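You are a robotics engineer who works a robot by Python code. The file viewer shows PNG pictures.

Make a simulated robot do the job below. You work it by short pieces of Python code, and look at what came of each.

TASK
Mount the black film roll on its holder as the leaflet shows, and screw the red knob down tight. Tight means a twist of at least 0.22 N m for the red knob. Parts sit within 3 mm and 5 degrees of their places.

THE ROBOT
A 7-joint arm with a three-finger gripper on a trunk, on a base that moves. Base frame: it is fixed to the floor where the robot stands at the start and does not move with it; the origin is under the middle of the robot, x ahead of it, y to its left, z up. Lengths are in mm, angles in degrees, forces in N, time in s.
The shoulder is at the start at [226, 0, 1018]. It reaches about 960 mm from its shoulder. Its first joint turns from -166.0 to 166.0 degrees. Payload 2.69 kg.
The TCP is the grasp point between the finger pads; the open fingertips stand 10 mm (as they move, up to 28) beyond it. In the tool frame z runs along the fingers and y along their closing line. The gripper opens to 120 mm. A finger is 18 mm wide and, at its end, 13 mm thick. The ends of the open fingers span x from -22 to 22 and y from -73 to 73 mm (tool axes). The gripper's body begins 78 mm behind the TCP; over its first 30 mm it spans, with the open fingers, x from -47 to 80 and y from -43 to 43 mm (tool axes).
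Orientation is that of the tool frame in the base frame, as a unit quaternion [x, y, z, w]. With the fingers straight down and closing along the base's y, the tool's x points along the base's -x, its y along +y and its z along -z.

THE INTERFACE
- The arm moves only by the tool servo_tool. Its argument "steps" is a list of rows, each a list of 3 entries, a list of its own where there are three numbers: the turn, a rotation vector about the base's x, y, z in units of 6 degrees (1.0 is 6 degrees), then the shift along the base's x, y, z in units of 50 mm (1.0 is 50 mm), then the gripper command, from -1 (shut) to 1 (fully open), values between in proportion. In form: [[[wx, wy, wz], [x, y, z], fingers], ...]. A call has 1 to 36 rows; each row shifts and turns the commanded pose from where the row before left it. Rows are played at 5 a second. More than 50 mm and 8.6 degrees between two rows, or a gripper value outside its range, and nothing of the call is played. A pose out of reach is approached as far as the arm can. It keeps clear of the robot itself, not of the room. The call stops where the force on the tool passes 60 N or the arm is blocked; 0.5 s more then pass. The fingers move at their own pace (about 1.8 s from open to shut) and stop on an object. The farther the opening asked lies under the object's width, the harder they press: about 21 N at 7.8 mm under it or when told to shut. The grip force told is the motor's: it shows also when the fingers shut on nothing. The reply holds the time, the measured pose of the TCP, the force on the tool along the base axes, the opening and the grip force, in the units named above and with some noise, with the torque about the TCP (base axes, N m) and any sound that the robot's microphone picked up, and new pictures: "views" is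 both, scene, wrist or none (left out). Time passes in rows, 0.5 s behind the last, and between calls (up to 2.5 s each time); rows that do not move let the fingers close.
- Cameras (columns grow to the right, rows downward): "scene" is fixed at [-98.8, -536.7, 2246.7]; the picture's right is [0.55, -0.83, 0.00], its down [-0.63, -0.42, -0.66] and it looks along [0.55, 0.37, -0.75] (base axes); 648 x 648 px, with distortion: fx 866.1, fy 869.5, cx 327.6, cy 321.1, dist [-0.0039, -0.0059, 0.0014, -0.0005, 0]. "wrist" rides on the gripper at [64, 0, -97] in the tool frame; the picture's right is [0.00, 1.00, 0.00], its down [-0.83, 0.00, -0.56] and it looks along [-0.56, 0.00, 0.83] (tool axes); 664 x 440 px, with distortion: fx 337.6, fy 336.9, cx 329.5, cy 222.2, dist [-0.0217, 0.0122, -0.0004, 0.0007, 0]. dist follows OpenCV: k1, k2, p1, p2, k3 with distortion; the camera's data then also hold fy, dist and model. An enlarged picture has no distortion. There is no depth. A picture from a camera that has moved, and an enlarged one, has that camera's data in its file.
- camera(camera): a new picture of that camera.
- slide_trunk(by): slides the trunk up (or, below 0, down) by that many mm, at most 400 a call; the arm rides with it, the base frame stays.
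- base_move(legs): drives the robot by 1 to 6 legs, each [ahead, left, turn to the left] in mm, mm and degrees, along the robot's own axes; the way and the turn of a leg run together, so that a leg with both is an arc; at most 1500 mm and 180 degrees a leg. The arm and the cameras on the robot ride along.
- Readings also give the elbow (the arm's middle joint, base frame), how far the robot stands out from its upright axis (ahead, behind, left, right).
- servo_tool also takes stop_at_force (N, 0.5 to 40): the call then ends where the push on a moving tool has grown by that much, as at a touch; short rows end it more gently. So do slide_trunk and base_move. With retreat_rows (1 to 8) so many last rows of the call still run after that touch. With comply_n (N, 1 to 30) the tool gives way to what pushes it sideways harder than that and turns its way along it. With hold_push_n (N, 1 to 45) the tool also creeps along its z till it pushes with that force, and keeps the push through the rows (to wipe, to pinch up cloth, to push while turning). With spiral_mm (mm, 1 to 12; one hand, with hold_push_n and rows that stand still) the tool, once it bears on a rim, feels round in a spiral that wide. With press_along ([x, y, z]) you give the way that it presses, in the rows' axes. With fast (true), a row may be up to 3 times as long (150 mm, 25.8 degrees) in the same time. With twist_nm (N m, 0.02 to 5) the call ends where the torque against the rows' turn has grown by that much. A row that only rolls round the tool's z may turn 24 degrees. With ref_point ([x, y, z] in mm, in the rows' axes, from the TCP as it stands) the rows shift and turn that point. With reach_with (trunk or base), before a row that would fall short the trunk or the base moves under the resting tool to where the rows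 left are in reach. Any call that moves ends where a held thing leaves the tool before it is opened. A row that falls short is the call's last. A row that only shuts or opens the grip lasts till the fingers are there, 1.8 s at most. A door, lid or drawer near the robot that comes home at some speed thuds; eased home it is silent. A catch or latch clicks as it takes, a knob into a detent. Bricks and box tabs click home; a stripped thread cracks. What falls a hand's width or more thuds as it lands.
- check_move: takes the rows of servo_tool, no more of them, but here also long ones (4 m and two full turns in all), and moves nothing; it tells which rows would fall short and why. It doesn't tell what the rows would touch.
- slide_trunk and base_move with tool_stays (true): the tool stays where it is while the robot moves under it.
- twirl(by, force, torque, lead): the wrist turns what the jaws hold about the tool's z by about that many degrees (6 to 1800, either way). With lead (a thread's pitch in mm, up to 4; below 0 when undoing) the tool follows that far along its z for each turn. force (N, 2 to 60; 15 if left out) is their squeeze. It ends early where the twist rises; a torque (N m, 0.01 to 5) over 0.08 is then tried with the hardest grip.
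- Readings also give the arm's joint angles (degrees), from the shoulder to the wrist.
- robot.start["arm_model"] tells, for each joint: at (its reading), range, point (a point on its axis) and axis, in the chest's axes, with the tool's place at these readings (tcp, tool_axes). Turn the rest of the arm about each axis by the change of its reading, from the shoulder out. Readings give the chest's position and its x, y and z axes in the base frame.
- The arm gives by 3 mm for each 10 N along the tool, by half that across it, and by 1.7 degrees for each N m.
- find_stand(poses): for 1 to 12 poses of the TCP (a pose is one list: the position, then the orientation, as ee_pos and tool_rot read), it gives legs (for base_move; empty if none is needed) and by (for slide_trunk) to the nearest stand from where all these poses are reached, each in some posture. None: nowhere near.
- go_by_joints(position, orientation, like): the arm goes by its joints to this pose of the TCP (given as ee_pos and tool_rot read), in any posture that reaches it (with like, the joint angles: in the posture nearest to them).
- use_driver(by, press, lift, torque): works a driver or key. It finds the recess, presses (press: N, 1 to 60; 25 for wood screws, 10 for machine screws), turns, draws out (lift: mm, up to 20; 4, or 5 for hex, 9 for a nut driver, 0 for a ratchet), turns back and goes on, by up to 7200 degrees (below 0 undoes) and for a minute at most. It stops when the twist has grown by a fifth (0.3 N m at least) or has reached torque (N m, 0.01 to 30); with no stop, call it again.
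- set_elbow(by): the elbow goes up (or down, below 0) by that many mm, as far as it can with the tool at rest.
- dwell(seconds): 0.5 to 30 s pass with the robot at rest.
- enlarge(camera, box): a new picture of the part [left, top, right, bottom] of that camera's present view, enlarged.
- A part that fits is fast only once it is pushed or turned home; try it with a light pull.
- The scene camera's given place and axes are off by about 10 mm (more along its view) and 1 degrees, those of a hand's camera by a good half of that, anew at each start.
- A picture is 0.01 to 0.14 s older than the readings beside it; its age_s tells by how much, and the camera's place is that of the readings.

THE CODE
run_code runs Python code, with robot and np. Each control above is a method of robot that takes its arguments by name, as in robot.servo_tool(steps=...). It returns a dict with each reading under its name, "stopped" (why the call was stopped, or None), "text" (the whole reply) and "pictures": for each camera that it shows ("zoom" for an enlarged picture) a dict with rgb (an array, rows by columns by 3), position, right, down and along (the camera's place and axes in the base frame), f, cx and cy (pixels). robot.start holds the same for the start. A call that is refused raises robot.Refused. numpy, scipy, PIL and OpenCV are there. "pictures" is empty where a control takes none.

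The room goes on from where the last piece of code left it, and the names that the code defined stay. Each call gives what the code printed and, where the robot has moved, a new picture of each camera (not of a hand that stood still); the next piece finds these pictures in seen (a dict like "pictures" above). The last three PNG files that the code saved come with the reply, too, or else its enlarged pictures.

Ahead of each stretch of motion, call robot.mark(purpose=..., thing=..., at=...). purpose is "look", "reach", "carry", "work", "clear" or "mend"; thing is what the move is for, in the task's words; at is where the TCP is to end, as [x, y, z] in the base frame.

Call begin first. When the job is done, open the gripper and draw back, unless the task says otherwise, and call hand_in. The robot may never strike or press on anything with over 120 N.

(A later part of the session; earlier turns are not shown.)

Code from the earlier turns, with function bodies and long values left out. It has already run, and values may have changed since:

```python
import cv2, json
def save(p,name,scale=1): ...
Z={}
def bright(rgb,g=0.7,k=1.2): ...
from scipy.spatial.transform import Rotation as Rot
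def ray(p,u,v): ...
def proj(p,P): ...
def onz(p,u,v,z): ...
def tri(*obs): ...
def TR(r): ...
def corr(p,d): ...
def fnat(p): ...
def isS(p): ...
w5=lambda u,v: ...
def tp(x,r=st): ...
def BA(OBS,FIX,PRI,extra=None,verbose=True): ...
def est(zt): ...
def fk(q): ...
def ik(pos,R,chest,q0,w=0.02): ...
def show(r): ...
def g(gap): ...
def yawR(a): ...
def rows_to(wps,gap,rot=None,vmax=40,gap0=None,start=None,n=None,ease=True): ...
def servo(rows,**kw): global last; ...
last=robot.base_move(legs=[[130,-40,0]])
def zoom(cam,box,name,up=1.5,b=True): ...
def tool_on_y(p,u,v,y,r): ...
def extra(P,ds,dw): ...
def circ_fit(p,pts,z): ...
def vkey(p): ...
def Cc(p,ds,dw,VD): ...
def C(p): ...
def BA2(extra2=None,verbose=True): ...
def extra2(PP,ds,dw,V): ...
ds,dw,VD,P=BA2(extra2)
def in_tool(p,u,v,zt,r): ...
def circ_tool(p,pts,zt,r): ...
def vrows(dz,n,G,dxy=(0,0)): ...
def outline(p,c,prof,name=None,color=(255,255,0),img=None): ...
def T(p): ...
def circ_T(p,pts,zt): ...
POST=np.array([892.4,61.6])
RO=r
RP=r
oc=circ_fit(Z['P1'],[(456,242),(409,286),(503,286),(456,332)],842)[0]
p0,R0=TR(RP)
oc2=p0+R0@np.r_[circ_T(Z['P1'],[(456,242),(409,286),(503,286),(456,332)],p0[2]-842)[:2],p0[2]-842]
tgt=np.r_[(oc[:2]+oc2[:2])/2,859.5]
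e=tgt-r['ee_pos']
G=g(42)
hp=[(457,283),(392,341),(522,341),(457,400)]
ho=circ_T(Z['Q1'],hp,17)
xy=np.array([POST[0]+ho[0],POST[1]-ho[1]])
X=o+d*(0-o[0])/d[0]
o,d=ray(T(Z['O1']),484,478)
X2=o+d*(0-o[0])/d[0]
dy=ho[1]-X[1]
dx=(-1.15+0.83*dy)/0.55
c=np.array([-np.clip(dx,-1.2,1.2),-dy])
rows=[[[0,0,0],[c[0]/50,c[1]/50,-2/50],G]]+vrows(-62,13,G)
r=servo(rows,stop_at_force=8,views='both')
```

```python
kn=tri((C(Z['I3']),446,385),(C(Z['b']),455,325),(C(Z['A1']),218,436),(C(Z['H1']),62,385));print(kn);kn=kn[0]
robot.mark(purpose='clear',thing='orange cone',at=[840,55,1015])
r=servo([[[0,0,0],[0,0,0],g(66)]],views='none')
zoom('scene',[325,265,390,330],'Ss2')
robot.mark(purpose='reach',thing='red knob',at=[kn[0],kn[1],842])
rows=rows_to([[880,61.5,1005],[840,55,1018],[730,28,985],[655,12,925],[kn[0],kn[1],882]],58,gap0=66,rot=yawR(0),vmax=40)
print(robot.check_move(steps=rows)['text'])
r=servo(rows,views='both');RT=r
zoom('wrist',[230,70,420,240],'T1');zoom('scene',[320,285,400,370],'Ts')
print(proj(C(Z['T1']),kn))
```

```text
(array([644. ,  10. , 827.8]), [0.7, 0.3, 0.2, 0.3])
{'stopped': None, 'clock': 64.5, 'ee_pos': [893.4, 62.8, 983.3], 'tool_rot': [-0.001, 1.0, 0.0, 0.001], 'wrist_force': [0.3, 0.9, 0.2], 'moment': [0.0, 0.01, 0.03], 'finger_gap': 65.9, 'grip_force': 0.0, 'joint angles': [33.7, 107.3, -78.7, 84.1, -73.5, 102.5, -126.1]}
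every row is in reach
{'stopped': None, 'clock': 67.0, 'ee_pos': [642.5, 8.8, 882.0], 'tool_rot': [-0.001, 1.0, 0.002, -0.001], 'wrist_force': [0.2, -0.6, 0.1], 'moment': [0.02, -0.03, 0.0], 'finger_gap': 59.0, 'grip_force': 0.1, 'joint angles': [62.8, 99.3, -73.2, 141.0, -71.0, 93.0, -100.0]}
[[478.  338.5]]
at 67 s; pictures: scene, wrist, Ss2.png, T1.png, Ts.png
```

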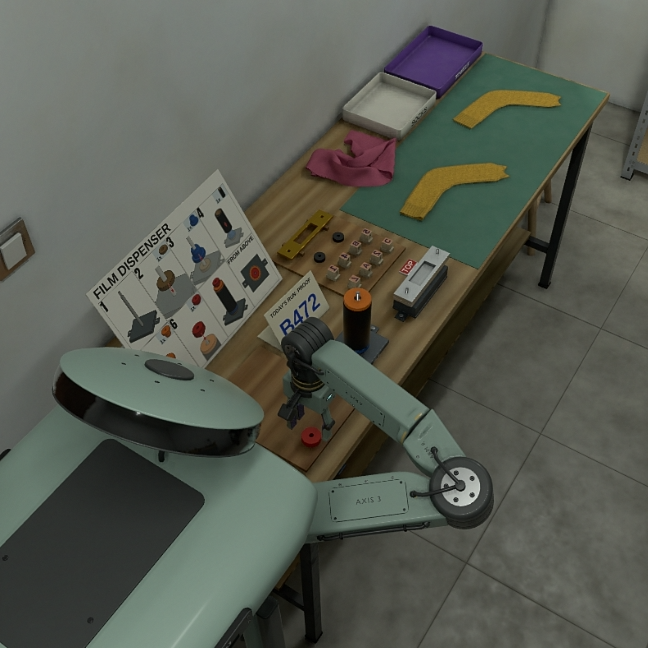

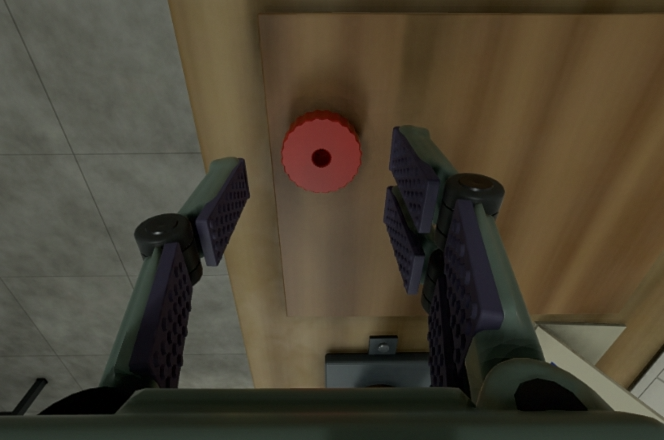

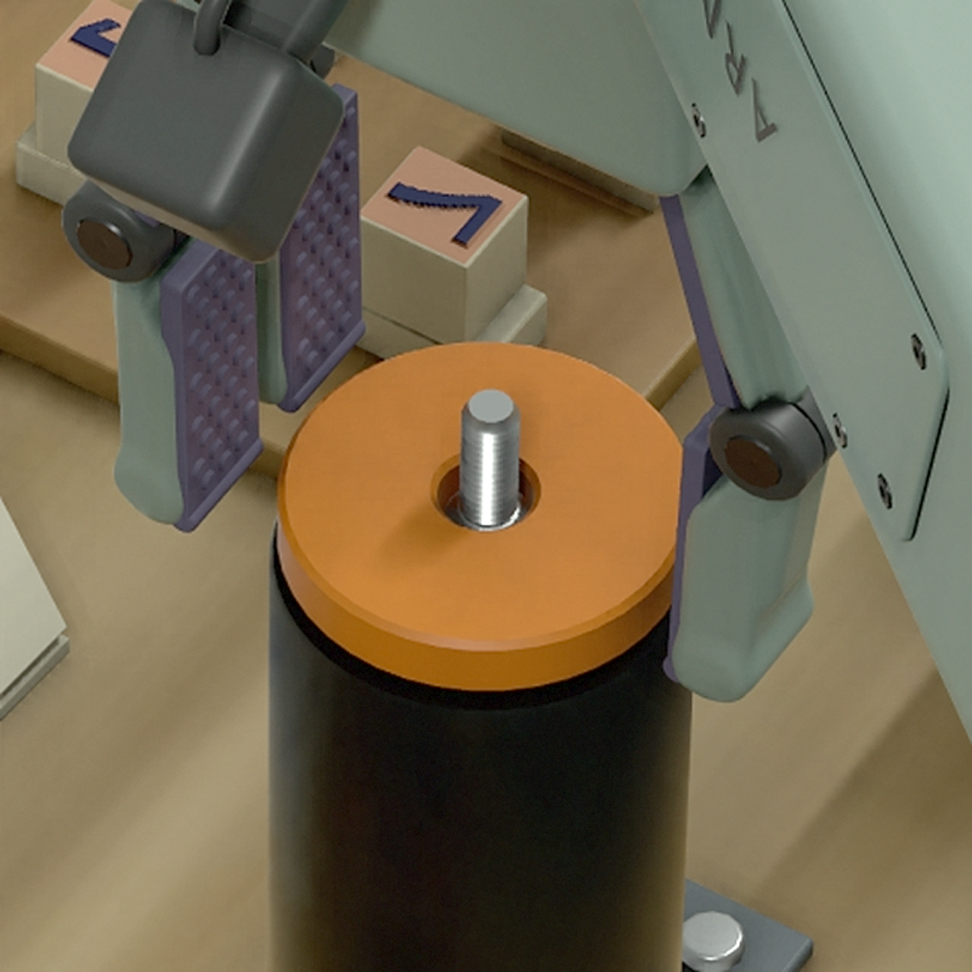

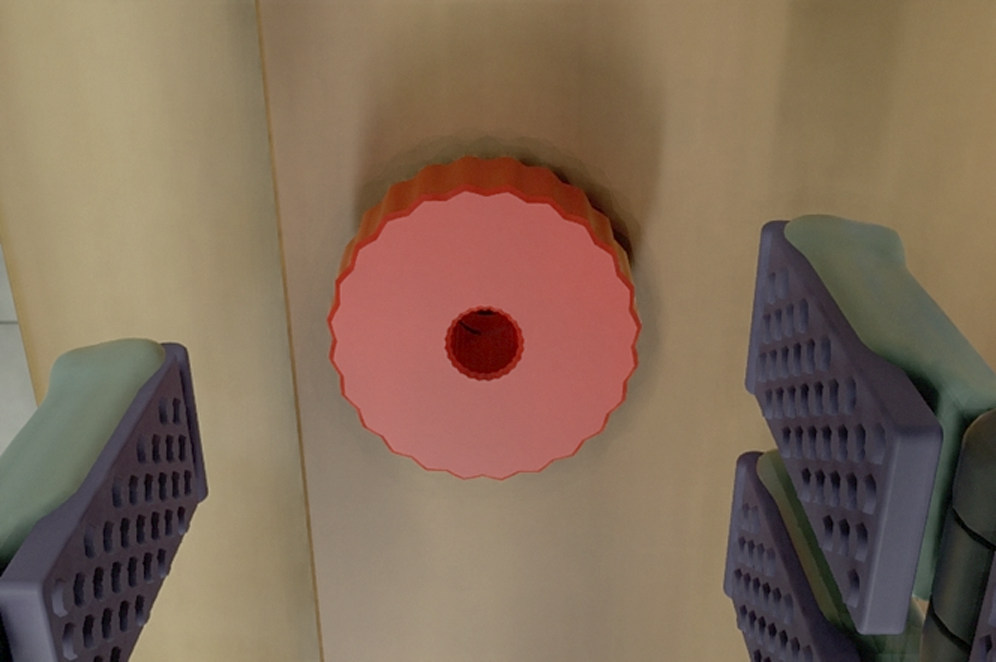

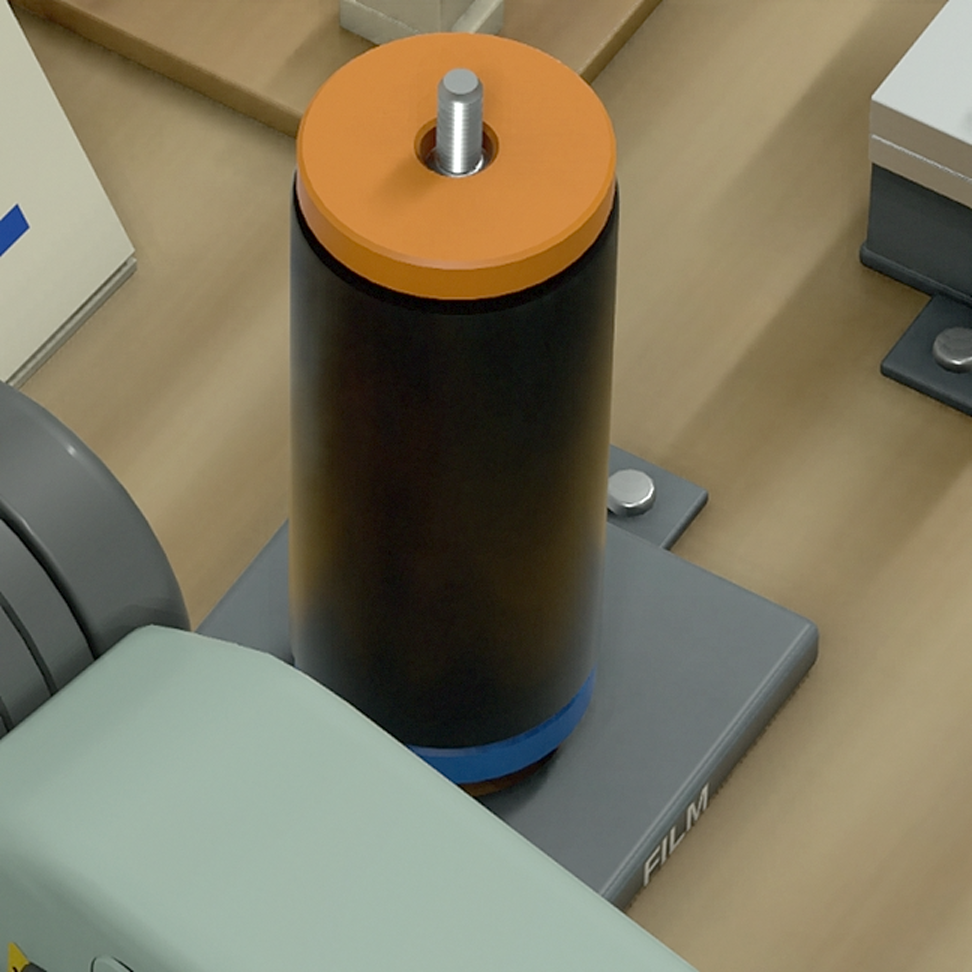

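```python
kp=[(484,305),(444,343),(524,343),(484,381)]
for z in (826,828,830): print(z,circ_fit(Z['T1'],kp,z)[0],circ_fit(Z['T1'],[(484,184),(327,335),(641,335),(484,481)],z-.7)[0])
kc=circ_fit(Z['T1'],kp,828)[0]
p0,R0=TR(RT);kc2=p0+R0@np.r_[circ_T(Z['T1'],kp,p0[2]-828)[:2],p0[2]-828];print(kc2)
tgt=np.r_[(kc[:2]+kc2[:2]+kn[:2])/3,841.5];print(tgt)
rows=rows_to([[tgt[0],tgt[1],862],tgt],51,gap0=58,rot=yawR(0),vmax=16)
r=servo(rows,views='wrist');RU0=r
zoom('wrist',[230,100,420,260],'U0')
```

```text
826 [645.4  10.7   5.1] [645.5  10.7  20.2]
828 [644.6  10.7   5.1] [644.7  10.8  19.9]
830 [643.8  10.7   5. ] [643.9  10.8  19.7]
[644.3   9.9 828. ]
[644.3  10.2 841.5]
{'stopped': None, 'clock': 67.9, 'ee_pos': [645.8, 12.1, 840.9], 'tool_rot': [0.0, 1.0, -0.002, 0.0], 'wrist_force': [0.2, -0.2, -0.4], 'moment': [0.01, 0.03, 0.03], 'finger_gap': 50.5, 'grip_force': 0.0, 'joint angles': [61.8, 97.3, -80.4, 142.2, -78.1, 90.3, -99.0]}
at 68 s; pictures: scene, wrist, U0.png
```

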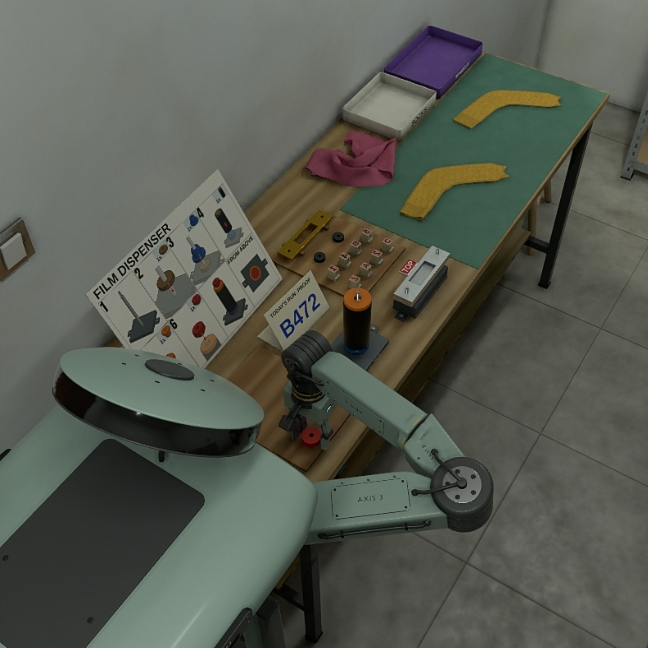

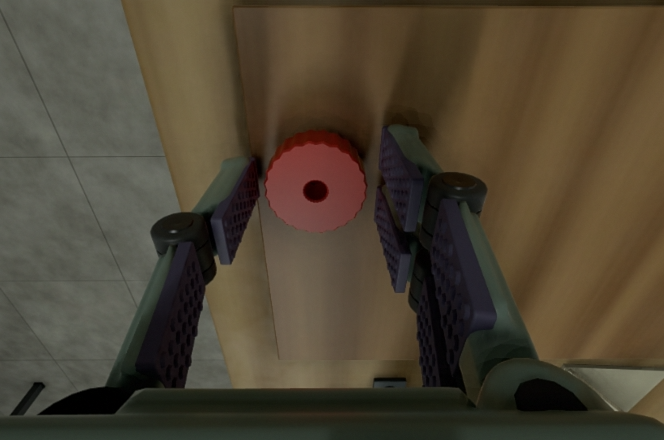

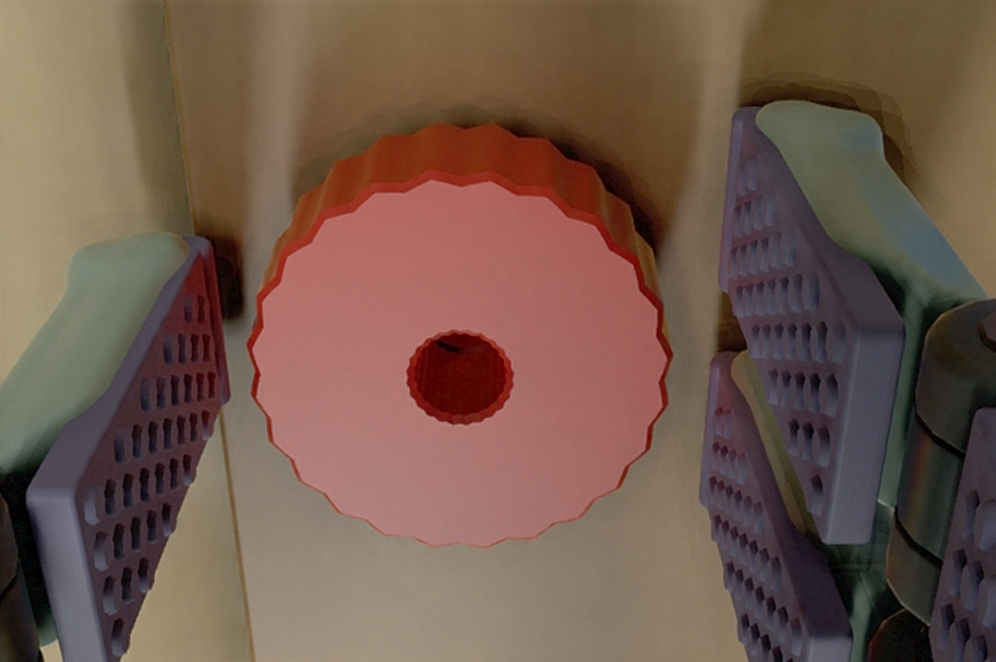

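```python
kp=[(460,329),(406,377),(514,377),(460,425)]
for zt in (12,13,14): print(zt,circ_T(Z['U0'],kp,zt),circ_T(Z['U0'],[(461,168),(247,360),(674,360),(461,549)],zt+.7))
hk=circ_T(Z['U0'],kp,13.3)
e=np.array([-hk[0],hk[1],0.3]);print(e)
G=g(26)
r=servo([[[0,0,0],(e/50).tolist(),g(47)],[[0,0,0],[0,0,0],G]],views='wrist');RU=r
zoom('wrist',[230,100,420,260],'U1')
```

```text
12 [ 1.9 -0.7  5. ] [ 1.9 -0.6 19.9]
13 [ 1.4 -0.7  5.1] [ 1.4 -0.6 20. ]
14 [ 0.9 -0.8  5.1] [ 0.9 -0.7 20.2]
[-1.2 -0.7  0.3]
{'stopped': None, 'clock': 68.8, 'ee_pos': [644.6, 10.1, 842.0], 'tool_rot': [0.004, 1.0, -0.003, 0.001], 'wrist_force': [-0.1, 0.0, 0.4], 'moment': [0.03, 0.03, 0.02], 'finger_gap': 38.8, 'grip_force': 20.8, 'joint angles': [62.2, 97.3, -80.3, 142.6, -78.0, 90.3, -98.5]}
at 69 s; pictures: scene, wrist, U1.png
```

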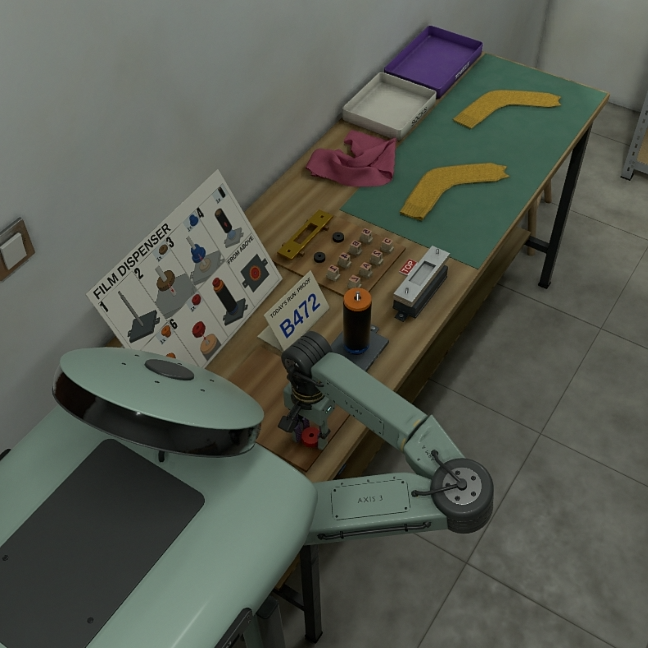

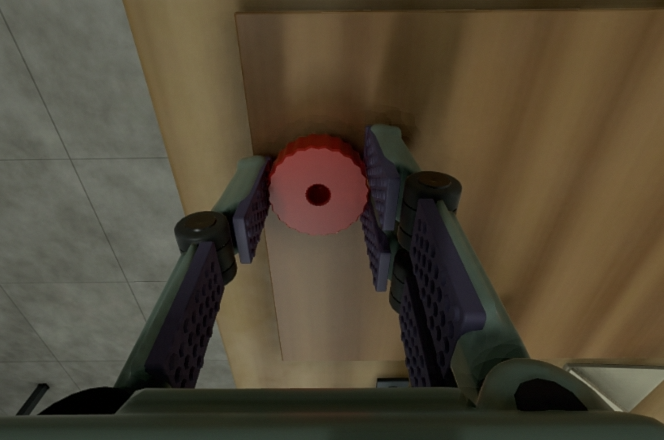

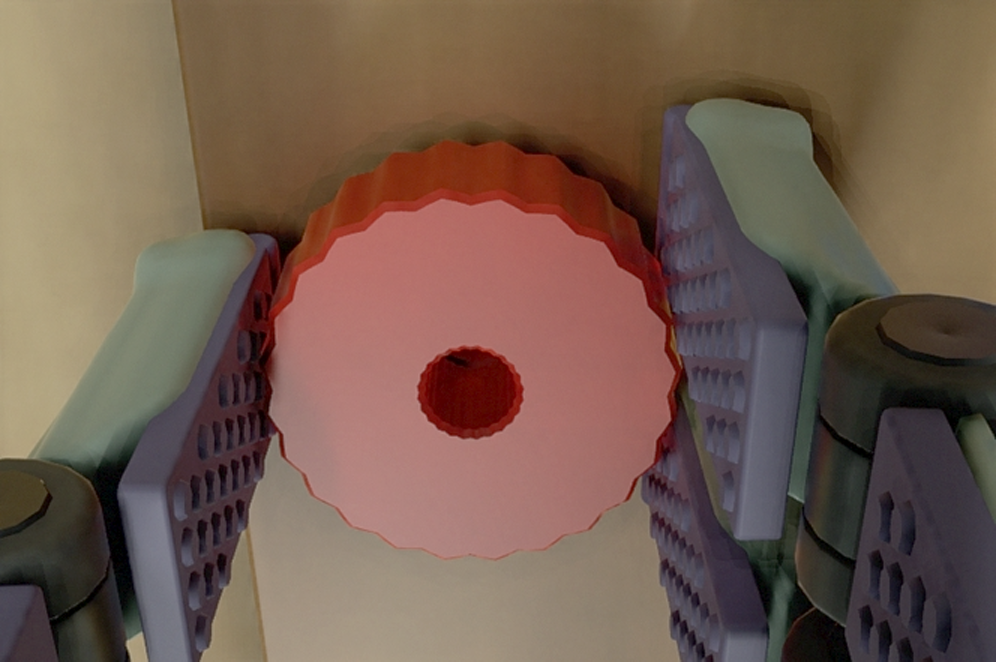

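```python
kp=[(471,345),(417,392),(524,392),(471,439)]
for zt in (13,14,15): print(zt,circ_T(Z['U1'],kp,zt),circ_T(Z['U1'],[(471,186),(259,375),(683,375),(471,561)],zt+.7))
hk=circ_T(Z['U1'],kp,13.8)
POST=np.array([892.5,61.8])
xy=np.array([POST[0]+hk[0],POST[1]-hk[1]]);print(xy)
robot.mark(purpose='carry',thing='red knob',at=[xy[0],xy[1],1014])
rows=rows_to([[646,10,885],[700,22,975],[800,44,1028],[876,59,1033],[*xy,1022]],26,rot=yawR(0),vmax=38)
print(robot.check_move(steps=rows)['text'])
r=servo(rows+[[[0,0,0],[0,0,0],G]],views='both');RV=r
zoom('wrist',[230,60,420,260],'V1');zoom('scene',[330,262,385,317],'Vs')
```

```text
13 [-0.2  0.2  5. ] [-0.2  0.3 20. ]
14 [-0.8  0.2  5.1] [-0.7  0.3 20.2]
15 [-1.3  0.2  5.1] [-1.3  0.3 20.4]
[891.9  61.6]
every row is in reach
{'stopped': None, 'clock': 71.7, 'ee_pos': [891.1, 62.2, 1020.7], 'tool_rot': [-0.001, 1.0, 0.002, -0.001], 'wrist_force': [-0.5, 0.1, 0.0], 'moment': [-0.02, -0.01, -0.02], 'finger_gap': 38.8, 'grip_force': 21.0, 'joint angles': [32.6, 110.0, -76.5, 80.4, -71.6, 105.8, -127.3]}
at 72 s; pictures: scene, wrist, V1.png, Vs.png
```

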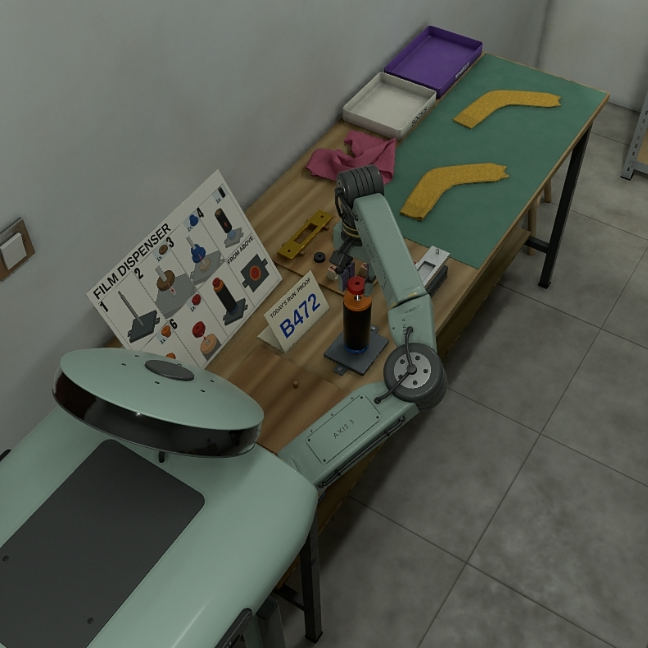

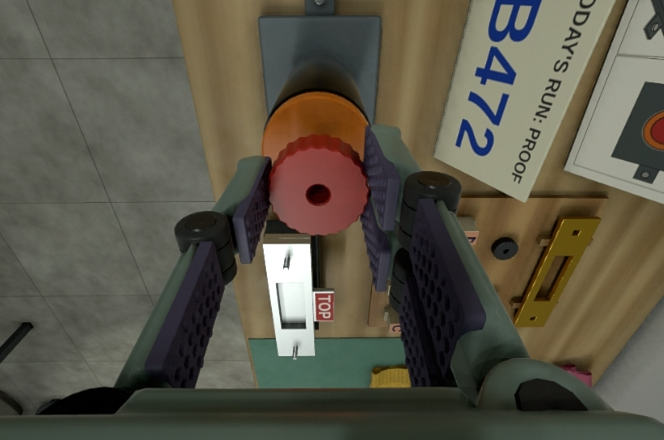

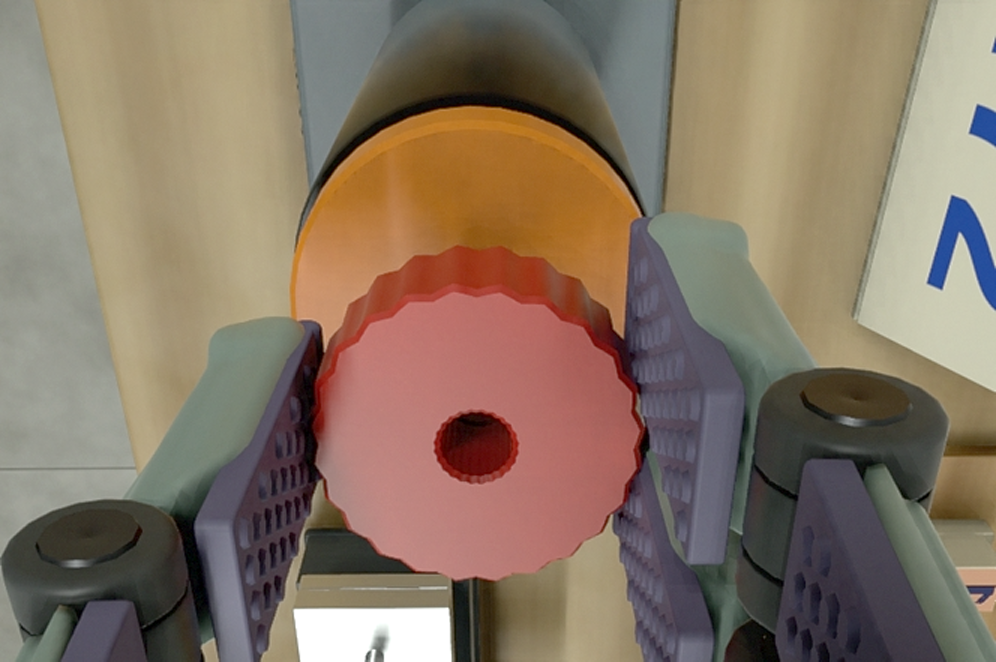

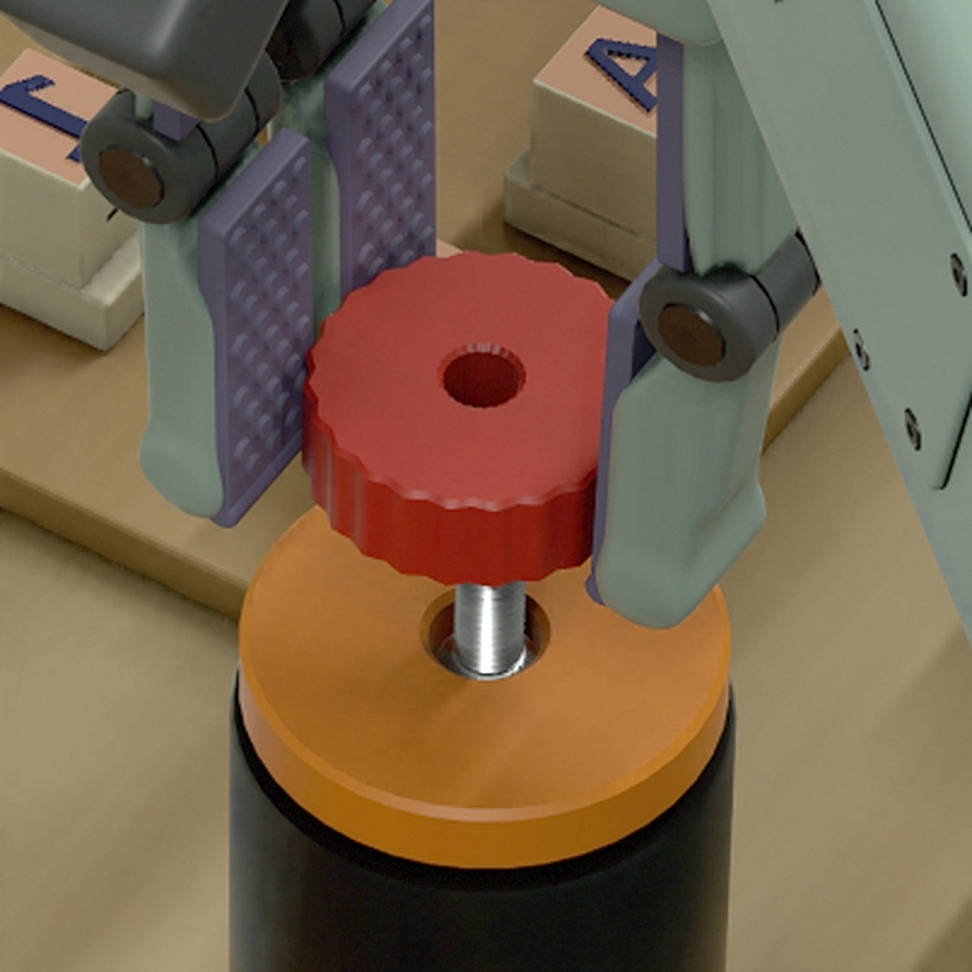

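```python
def edge_pts(img,pts,mask,rad=6):
    cnt=np.argwhere(cv2.morphologyEx(mask.astype(np.uint8),cv2.MORPH_GRADIENT,np.ones((2,2),np.uint8))>0)[:,::-1]-0.5
    return [tuple(cnt[np.argmin(np.linalg.norm(cnt-p,axis=1))]) for p in np.array(pts,float)]
def omask(p):
    im=p['rgb'].astype(int);return (im[...,0]>150)&(im[...,0]-im[...,2]>85)&(im[...,1]>80)
pv=edge_pts(None,[(291,280),(300,232),(330,178),(380,132),(430,111),(475,106),(530,114),(580,140),(620,182),(636,210)],omask(Z['V1']));print(pv)
for zt in (63,65,66):
    print(zt,circ_T(Z['V1'],pv[3:8],zt),circ_T(Z['V1'],pv,zt))
ps=edge_pts(None,[(218,290),(232,228),(265,170),(330,108),(400,79),(455,73),(520,81),(590,115),(650,175),(685,240)],omask(Z['S1']))
print('S',circ_T(Z['S1'],ps[3:8],26),circ_T(Z['S1'],ps,26))
print('tip in S',onz(T(Z['S1']),448.5,415,983.4-982))
```

```text
[(np.float64(290.5), np.float64(279.5)), (np.float64(300.5), np.float64(231.5)), (np.float64(330.5), np.float64(177.5)), (np.float64(379.5), np.float64(131.5)), (np.float64(429.5), np.float64(111.5)), (np.float64(474.5), np.float64(106.5)), (np.float64(529.5), np.float64(114.5)), (np.float64(579.5), np.float64(139.5)), (np.float64(619.5), np.float64(182.5)), (np.float64(636.5), np.float64(209.5))]
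63 [-0.5 -0.7 28. ] [-0.7 -1.  28.1]
65 [-1.2 -0.7 28.3] [-1.5 -1.1 28.5]
66 [-1.6 -0.8 28.5] [-1.9 -1.1 28.6]
S [ 1.   0.  27.5] [ 0.9 -0.4 27.6]
tip in S [ 0.3 -0.5  1.4]
at 72 s; pictures: none, as the robot has not moved
```

```python
rows=[[[0,0,0],[0.4/50,-1.35/50,-0.5/50],G],[[0,0,0],[0,0,-1/50],G]]+vrows(-16,8,G)
r=servo(rows,stop_at_force=5,views='both');RW=r
zoom('wrist',[230,60,420,260],'W1');zoom('scene',[330,262,385,317],'Ws');print(r['text'])
```

```text
{'stopped': "stopped in row 10: the force on the tool changed by as much as was asked; the commanded pose now lies on the row's line, as far along as the tool got", 'clock': 74.7, 'ee_pos': [892.5, 61.5, 1004.4], 'tool_rot': [-0.002, 1.0, 0.002, 0.0], 'wrist_force': [0.2, 1.3, 0.9], 'moment': [0.03, -0.05, -0.01], 'finger_gap': 38.8, 'grip_force': 20.7, 'joint angles': [33.2, 108.7, -77.2, 82.0, -72.5, 104.5, -126.9]}
clock: 74.7
ee_pos: [892.5, 61.5, 1004.4]
tool_rot: [-0.002, 1.0, 0.002, 0.0]
wrist_force: [0.2, 1.3, 0.9]
moment: [0.03, -0.05, -0.01]
finger_gap: 38.8
grip_force: 20.7
joint angles: [33.2, 108.7, -77.2, 82.0, -72.5, 104.5, -126.9]
elbow: [662.8, -196.0, 1140.7]
joints allow a turn about the tool's z of: [300.0, -40.0]
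trunk travel left (down, up): [-593.0, 20.0]
robot x, y, heading: [130.1, -41.0, 0.1]
stands out: [813.0, 306.0, 306.0, 306.0]
chest position: [256.0, -40.0, 1017.1]
chest axes: [[1.0, 0.0, 0.0], [0.0, 1.0, -0.0001], [0.0, 0.0001, 1.0]]
stopped in row 10: the force on the tool changed by as much as was asked; the commanded pose now lies on the row's line, as far along as the tool got
at 75 s; pictures: scene, wrist, W1.png, Ws.png
```

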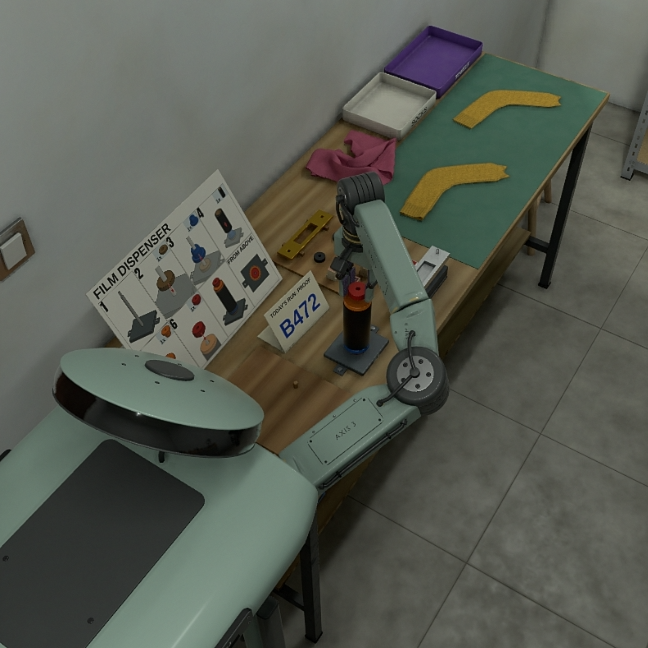

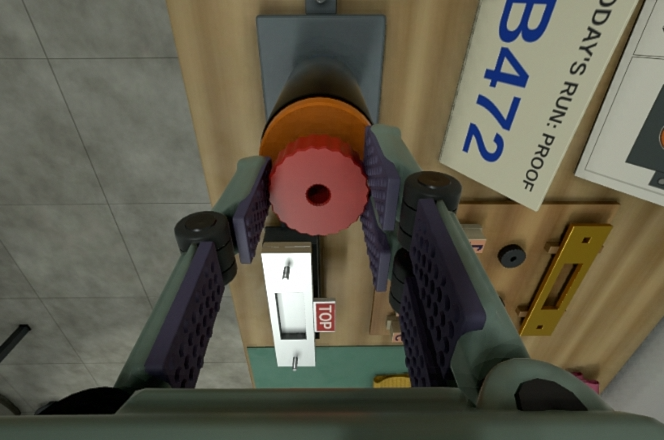

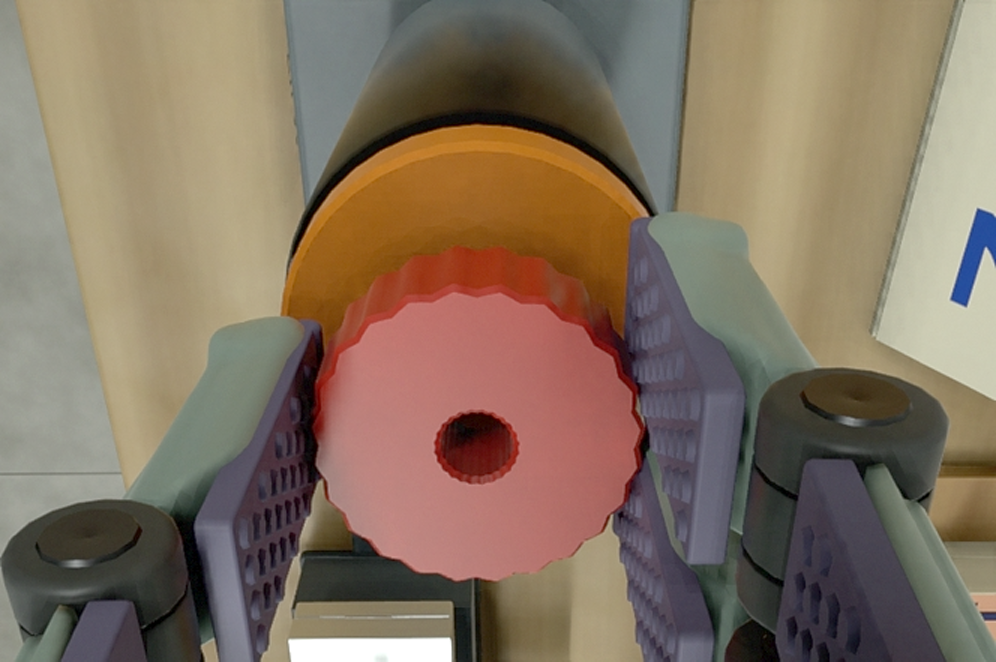

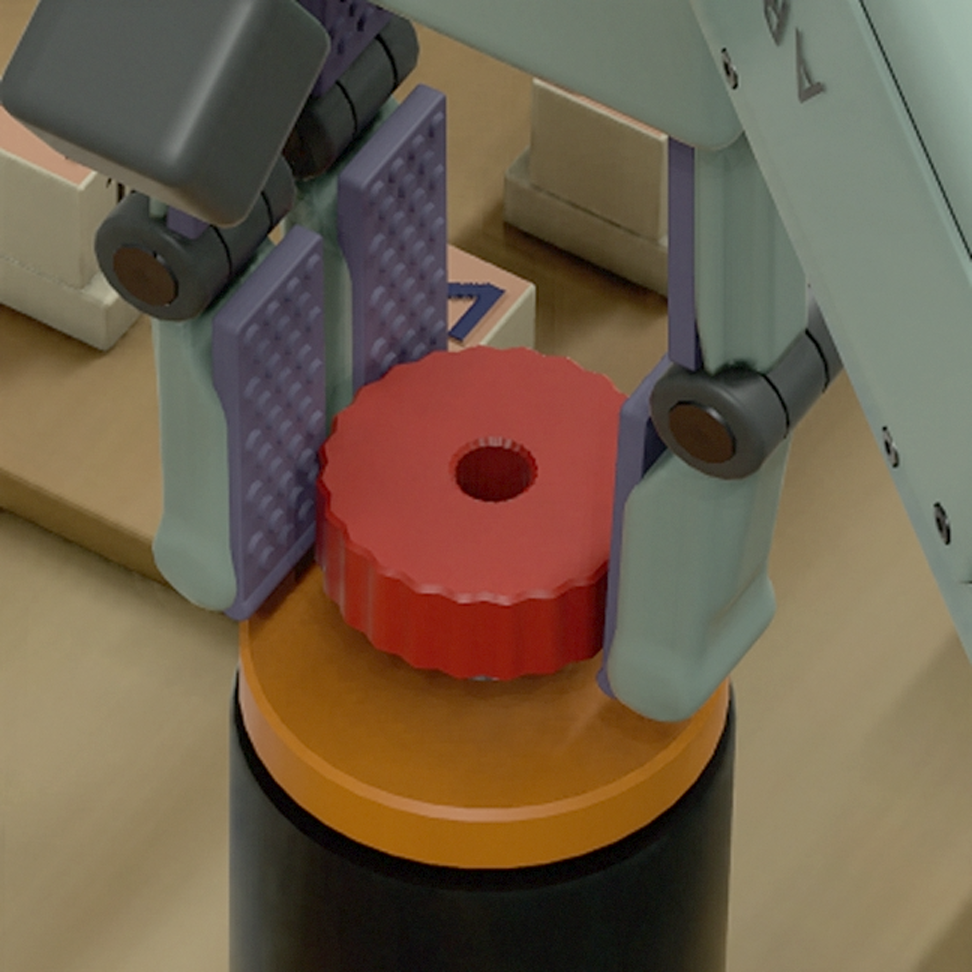

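```python
robot.mark(purpose='work',thing='red knob',at=[892.5,61.5,1000])
zt_=Rot.from_quat(last['tool_rot']).as_matrix()[:,2]
rows=[[(np.array([0,0,-1.])*a/6).tolist(),[0,0,0],G] for a in [12]+[23]*11+[15]]
try:
    r=servo(rows,hold_push_n=4,twist_nm=0.2,views='both');RX=r;print(r['text'])
    zoom('scene',[330,262,385,317],'Xs')
except robot.Refused as e: print('refused',e)
```

```text
{'stopped': None, 'clock': 78.1, 'ee_pos': [893.9, 60.9, 1004.2], 'tool_rot': [-0.645, 0.764, 0.0, 0.001], 'wrist_force': [4.5, 3.6, 3.4], 'moment': [0.11, -0.15, 0.0], 'finger_gap': 38.8, 'grip_force': 21.2, 'joint angles': [34.3, 125.0, -95.8, 82.0, -54.6, 89.7, 145.5]}
clock: 78.1
ee_pos: [893.9, 60.9, 1004.2]
tool_rot: [-0.645, 0.764, 0.0, 0.001]
wrist_force: [4.5, 3.6, 3.4]
moment: [0.11, -0.15, 0.0]
finger_gap: 38.8
grip_force: 21.2
joint angles: [34.3, 125.0, -95.8, 82.0, -54.6, 89.7, 145.5]
elbow: [621.5, -179.9, 1220.2]
joints allow a turn about the tool's z of: [20.0, -320.0]
trunk travel left (down, up): [-593.0, 20.0]
robot x, y, heading: [130.1, -41.0, 0.1]
stands out: [814.0, 306.0, 306.0, 306.0]
chest position: [256.0, -39.8, 1017.2]
chest axes: [[1.0, 0.0, 0.0], [0.0, 1.0, -0.0002], [0.0, 0.0002, 1.0]]
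at 78 s; pictures: scene, wrist, Xs.png
```

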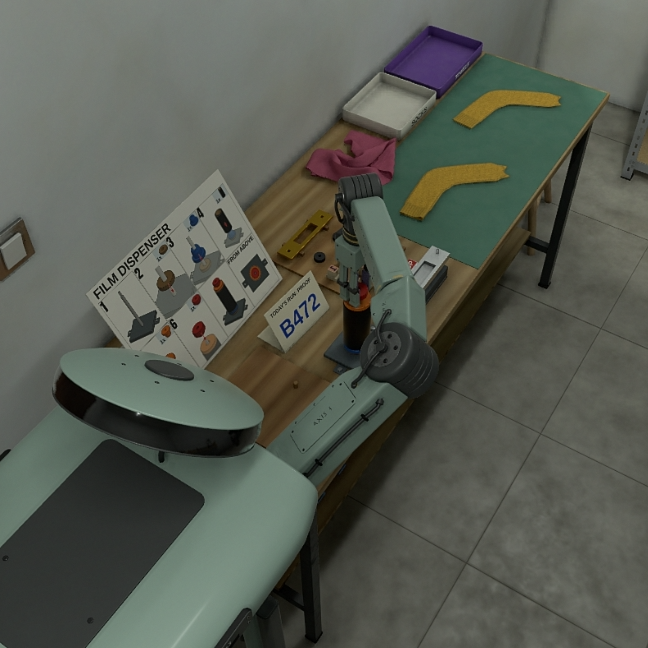

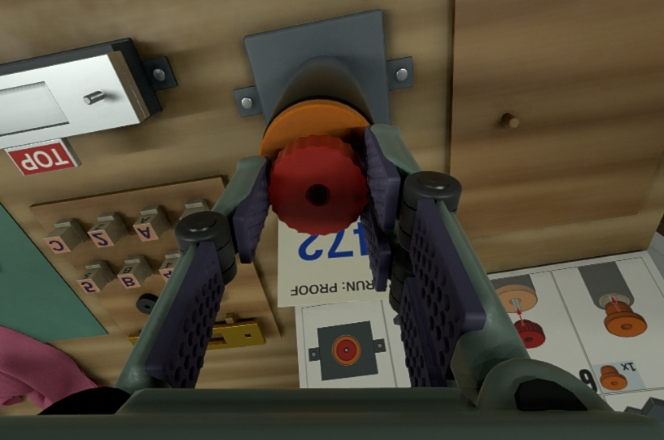

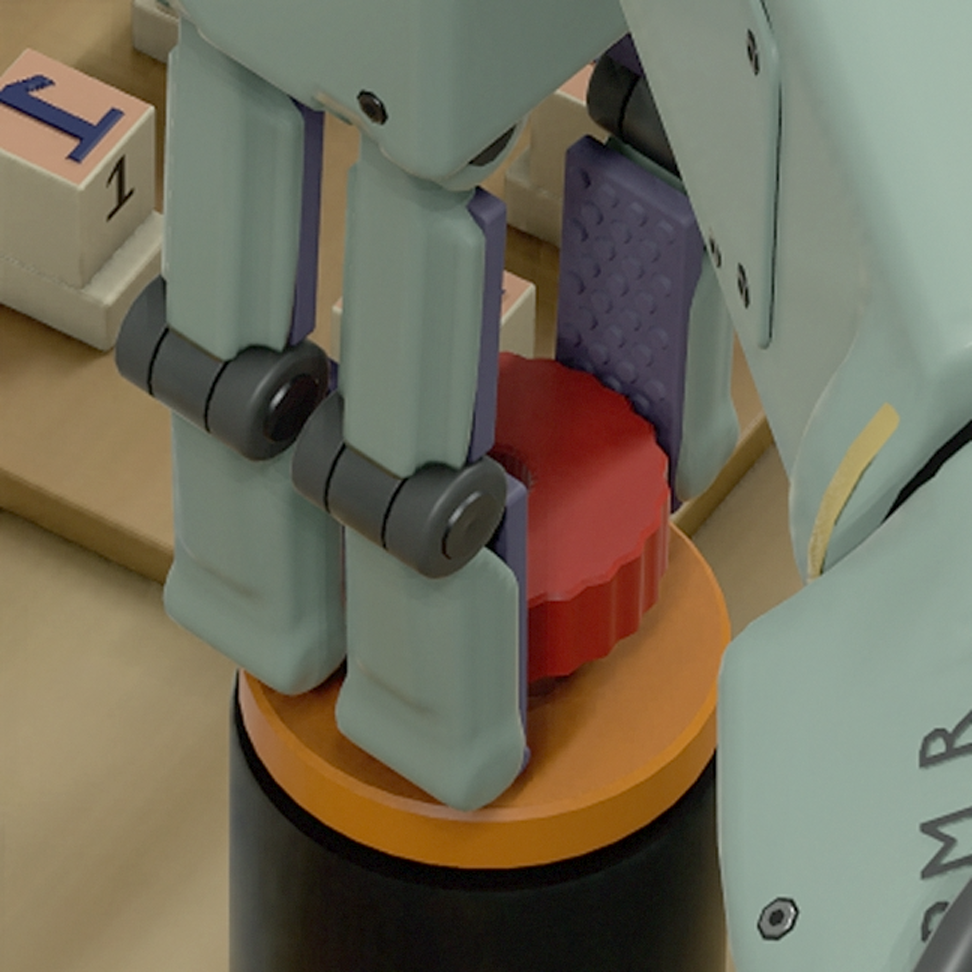

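```python
r=servo([[[0,0,0],[0.6/50,0.5/50,0.6/50],G]],views='none')
last=robot.twirl(by=1500,force=20,torque=0.35,lead=1.25);print(last['text'])
zoom('scene',[330,262,385,317],'Ys');zoom('wrist',[230,60,420,260],'Y1')
```

```text
{'stopped': None, 'clock': 78.4, 'ee_pos': [894.0, 60.9, 1004.2], 'tool_rot': [-0.645, 0.764, 0.001, 0.001], 'wrist_force': [1.1, 2.2, 0.7], 'moment': [0.08, -0.22, 0.04], 'finger_gap': 38.8, 'grip_force': 21.4, 'joint angles': [34.4, 123.2, -93.6, 82.0, -56.6, 91.3, 146.6]}
clock: 145.9
ee_pos: [893.0, 62.4, 1000.0]
tool_rot: [-0.643, 0.766, 0.001, 0.001]
wrist_force: [0.5, -0.8, -0.6]
mean force: [0.06, -0.13, -0.07]
moment: [0.01, -0.01, -0.02]
finger_gap: 57.7
grip_force: 0.1
joint angles: [34.4, 124.0, -95.0, 82.3, -55.5, 90.0, 146.4]
elbow: [622.3, -181.6, 1214.8]
trunk travel left (down, up): [-593.0, 20.0]
robot x, y, heading: [130.1, -41.0, 0.1]
stands out: [814.0, 306.0, 306.0, 306.0]
chest position: [256.0, -40.0, 1017.3]
chest axes: [[1.0, 0.0, 0.0], [0.0, 1.0, 0.0], [0.0, 0.0, 1.0]]
fingers rolled: 1080.0
strokes: 7
at 146 s; pictures: scene, wrist, Ys.png, Y1.png
```

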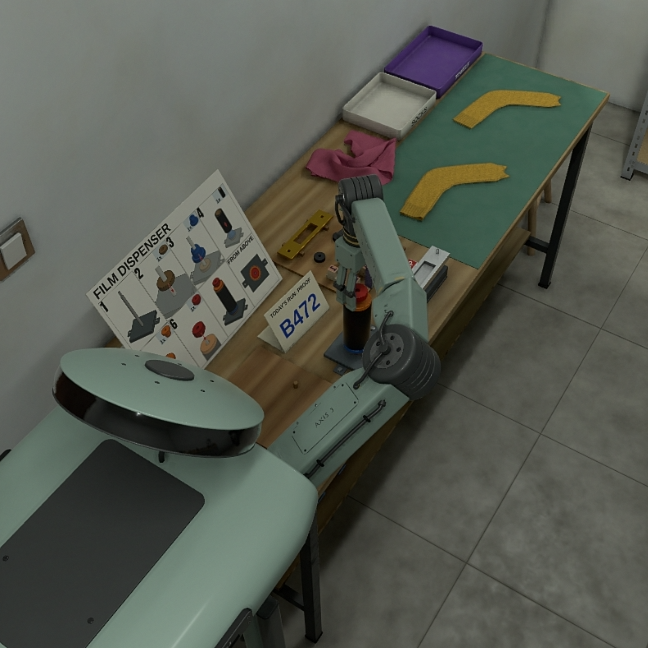

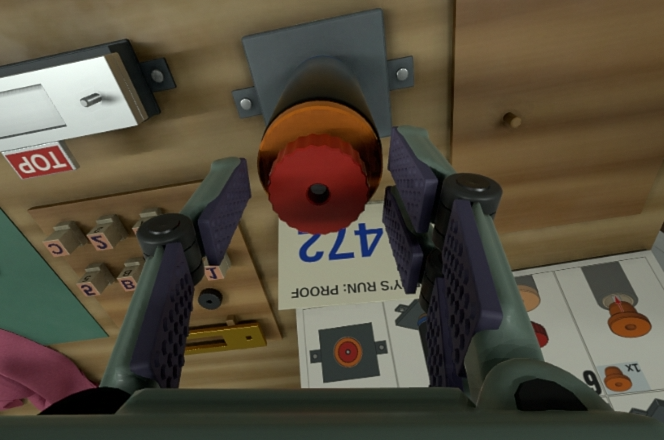

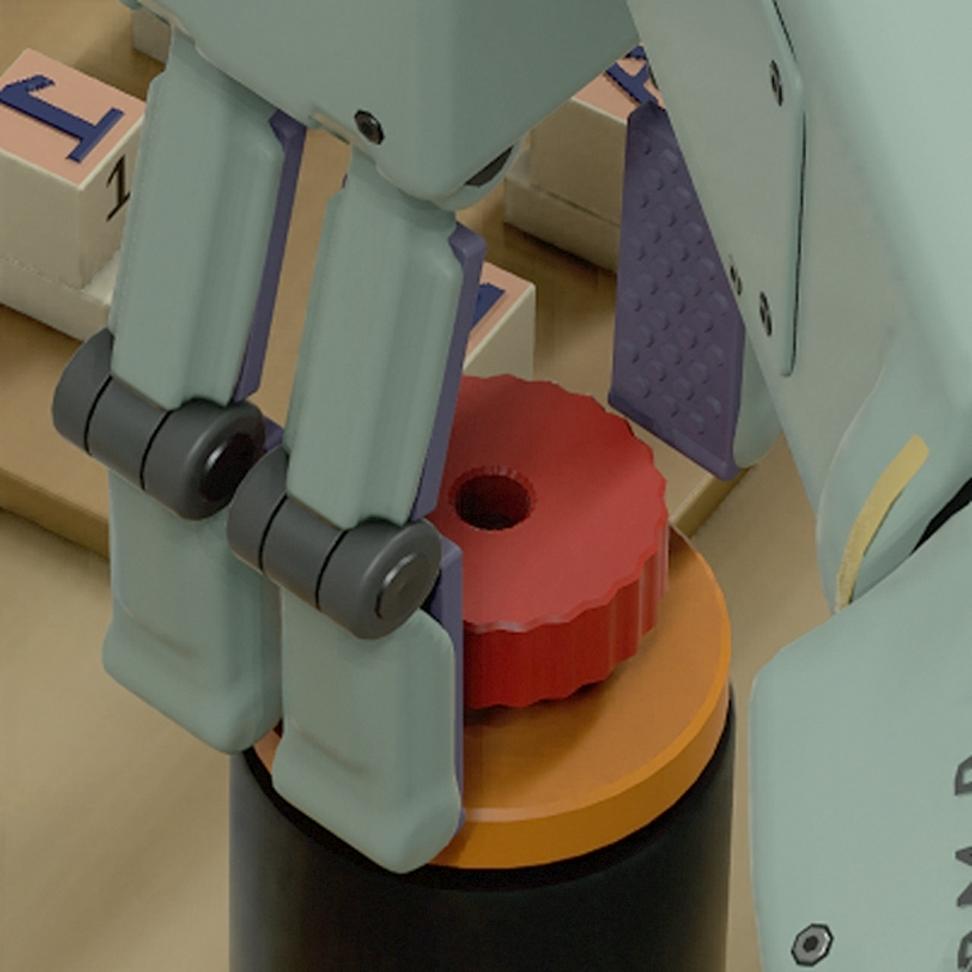

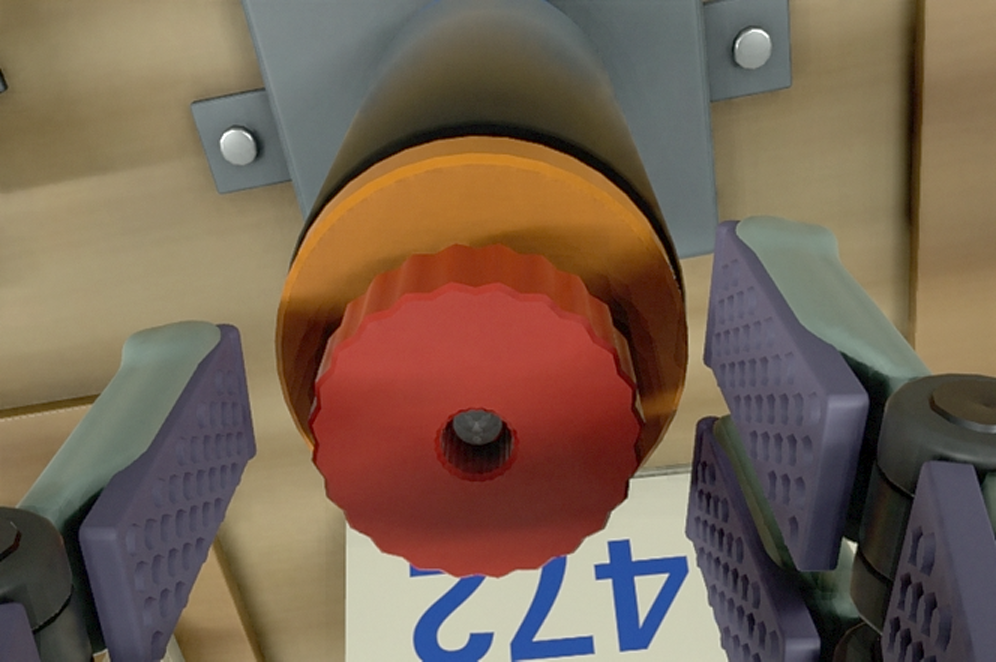

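```python
print({k:v for k,v in last.items() if k not in('pictures','text')})
RY=last
S=C(Z['Ys'])
for nm,(p,u,v) in dict(knob=(Z['Ys'],493,498),orange=(Z['Vs'],485.5,632),tip=(Z['Es'],492,391)).items():
    o,d=ray(C(p),u,v);B=P['tip'];t=((B[:2]-o[:2])@d[:2])/(d[:2]@d[:2]);print(nm,o+t*d)
```

```text
{'stopped': None, 'clock': 145.9, 'ee_pos': [893.0, 62.4, 1000.0], 'tool_rot': [-0.643, 0.766, 0.001, 0.001], 'wrist_force': [0.5, -0.8, -0.6], 'mean force': [0.06, -0.13, -0.07], 'moment': [0.01, -0.01, -0.02], 'finger_gap': 57.7, 'grip_force': 0.1, 'joint angles': [34.4, 124.0, -95.0, 82.3, -55.5, 90.0, 146.4], 'elbow': [622.3, -181.6, 1214.8], 'trunk travel left (down, up)': [-593.0, 20.0], 'robot x, y, heading': [130.1, -41.0, 0.1], 'stands out': [814.0, 306.0, 306.0, 306.0], 'chest position': [256.0, -40.0, 1017.3], 'chest axes': [[1.0, 0.0, 0.0], [0.0, 1.0, 0.0], [0.0, 0.0, 1.0]], 'fingers rolled': 1080.0, 'strokes': 7}
knob [892.1  60.7 988. ]
orange [891.9  61.2 965.5]
tip [892.1  60.8 982.4]
at 146 s; pictures: none, as the robot has not moved
```

```python
last=robot.twirl(by=720,force=20,torque=0.35,lead=1.25);print(last['text'])
print({k:v for k,v in last.items() if k not in('pictures','text')})
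zoom('scene',[330,262,385,317],'Ys2');zoom('wrist',[230,60,420,260],'Y2')
```

```text
clock: 167.9
ee_pos: [891.6, 61.5, 999.5]
tool_rot: [0.992, 0.127, -0.001, 0.0]
wrist_force: [-0.4, -0.3, -0.2]
mean force: [-0.22, 0.06, -0.17]
moment: [-0.01, -0.01, -0.01]
finger_gap: 57.7
grip_force: 0.0
joint angles: [34.0, 113.0, -82.7, 82.4, -67.7, 99.9, 37.2]
elbow: [647.7, -192.9, 1160.8]
trunk travel left (down, up): [-593.0, 20.0]
robot x, y, heading: [130.1, -41.0, 0.1]
stands out: [849.0, 306.0, 306.0, 306.0]
chest position: [256.0, -40.0, 1017.3]
chest axes: [[1.0, 0.0, 0.0], [0.0, 1.0, 0.0], [0.0, 0.0, 1.0]]
fingers rolled: 110.0
strokes: 3
stopped: the twist at the wrist rose to the torque asked for
{'stopped': 'the twist at the wrist rose to the torque asked for', 'clock': 167.9, 'ee_pos': [891.6, 61.5, 999.5], 'tool_rot': [0.992, 0.127, -0.001, 0.0], 'wrist_force': [-0.4, -0.3, -0.2], 'mean force': [-0.22, 0.06, -0.17], 'moment': [-0.01, -0.01, -0.01], 'finger_gap': 57.7, 'grip_force': 0.0, 'joint angles': [34.0, 113.0, -82.7, 82.4, -67.7, 99.9, 37.2], 'elbow': [647.7, -192.9, 1160.8], 'trunk travel left (down, up)': [-593.0, 20.0], 'robot x, y, heading': [130.1, -41.0, 0.1], 'stands out': [849.0, 306.0, 306.0, 306.0], 'chest position': [256.0, -40.0, 1017.3], 'chest axes': [[1.0, 0.0, 0.0], [0.0, 1.0, 0.0], [0.0, 0.0, 1.0]], 'fingers rolled': 110.0, 'strokes': 3}
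at 168 s; pictures: scene, wrist, Ys2.png, Y2.png
```

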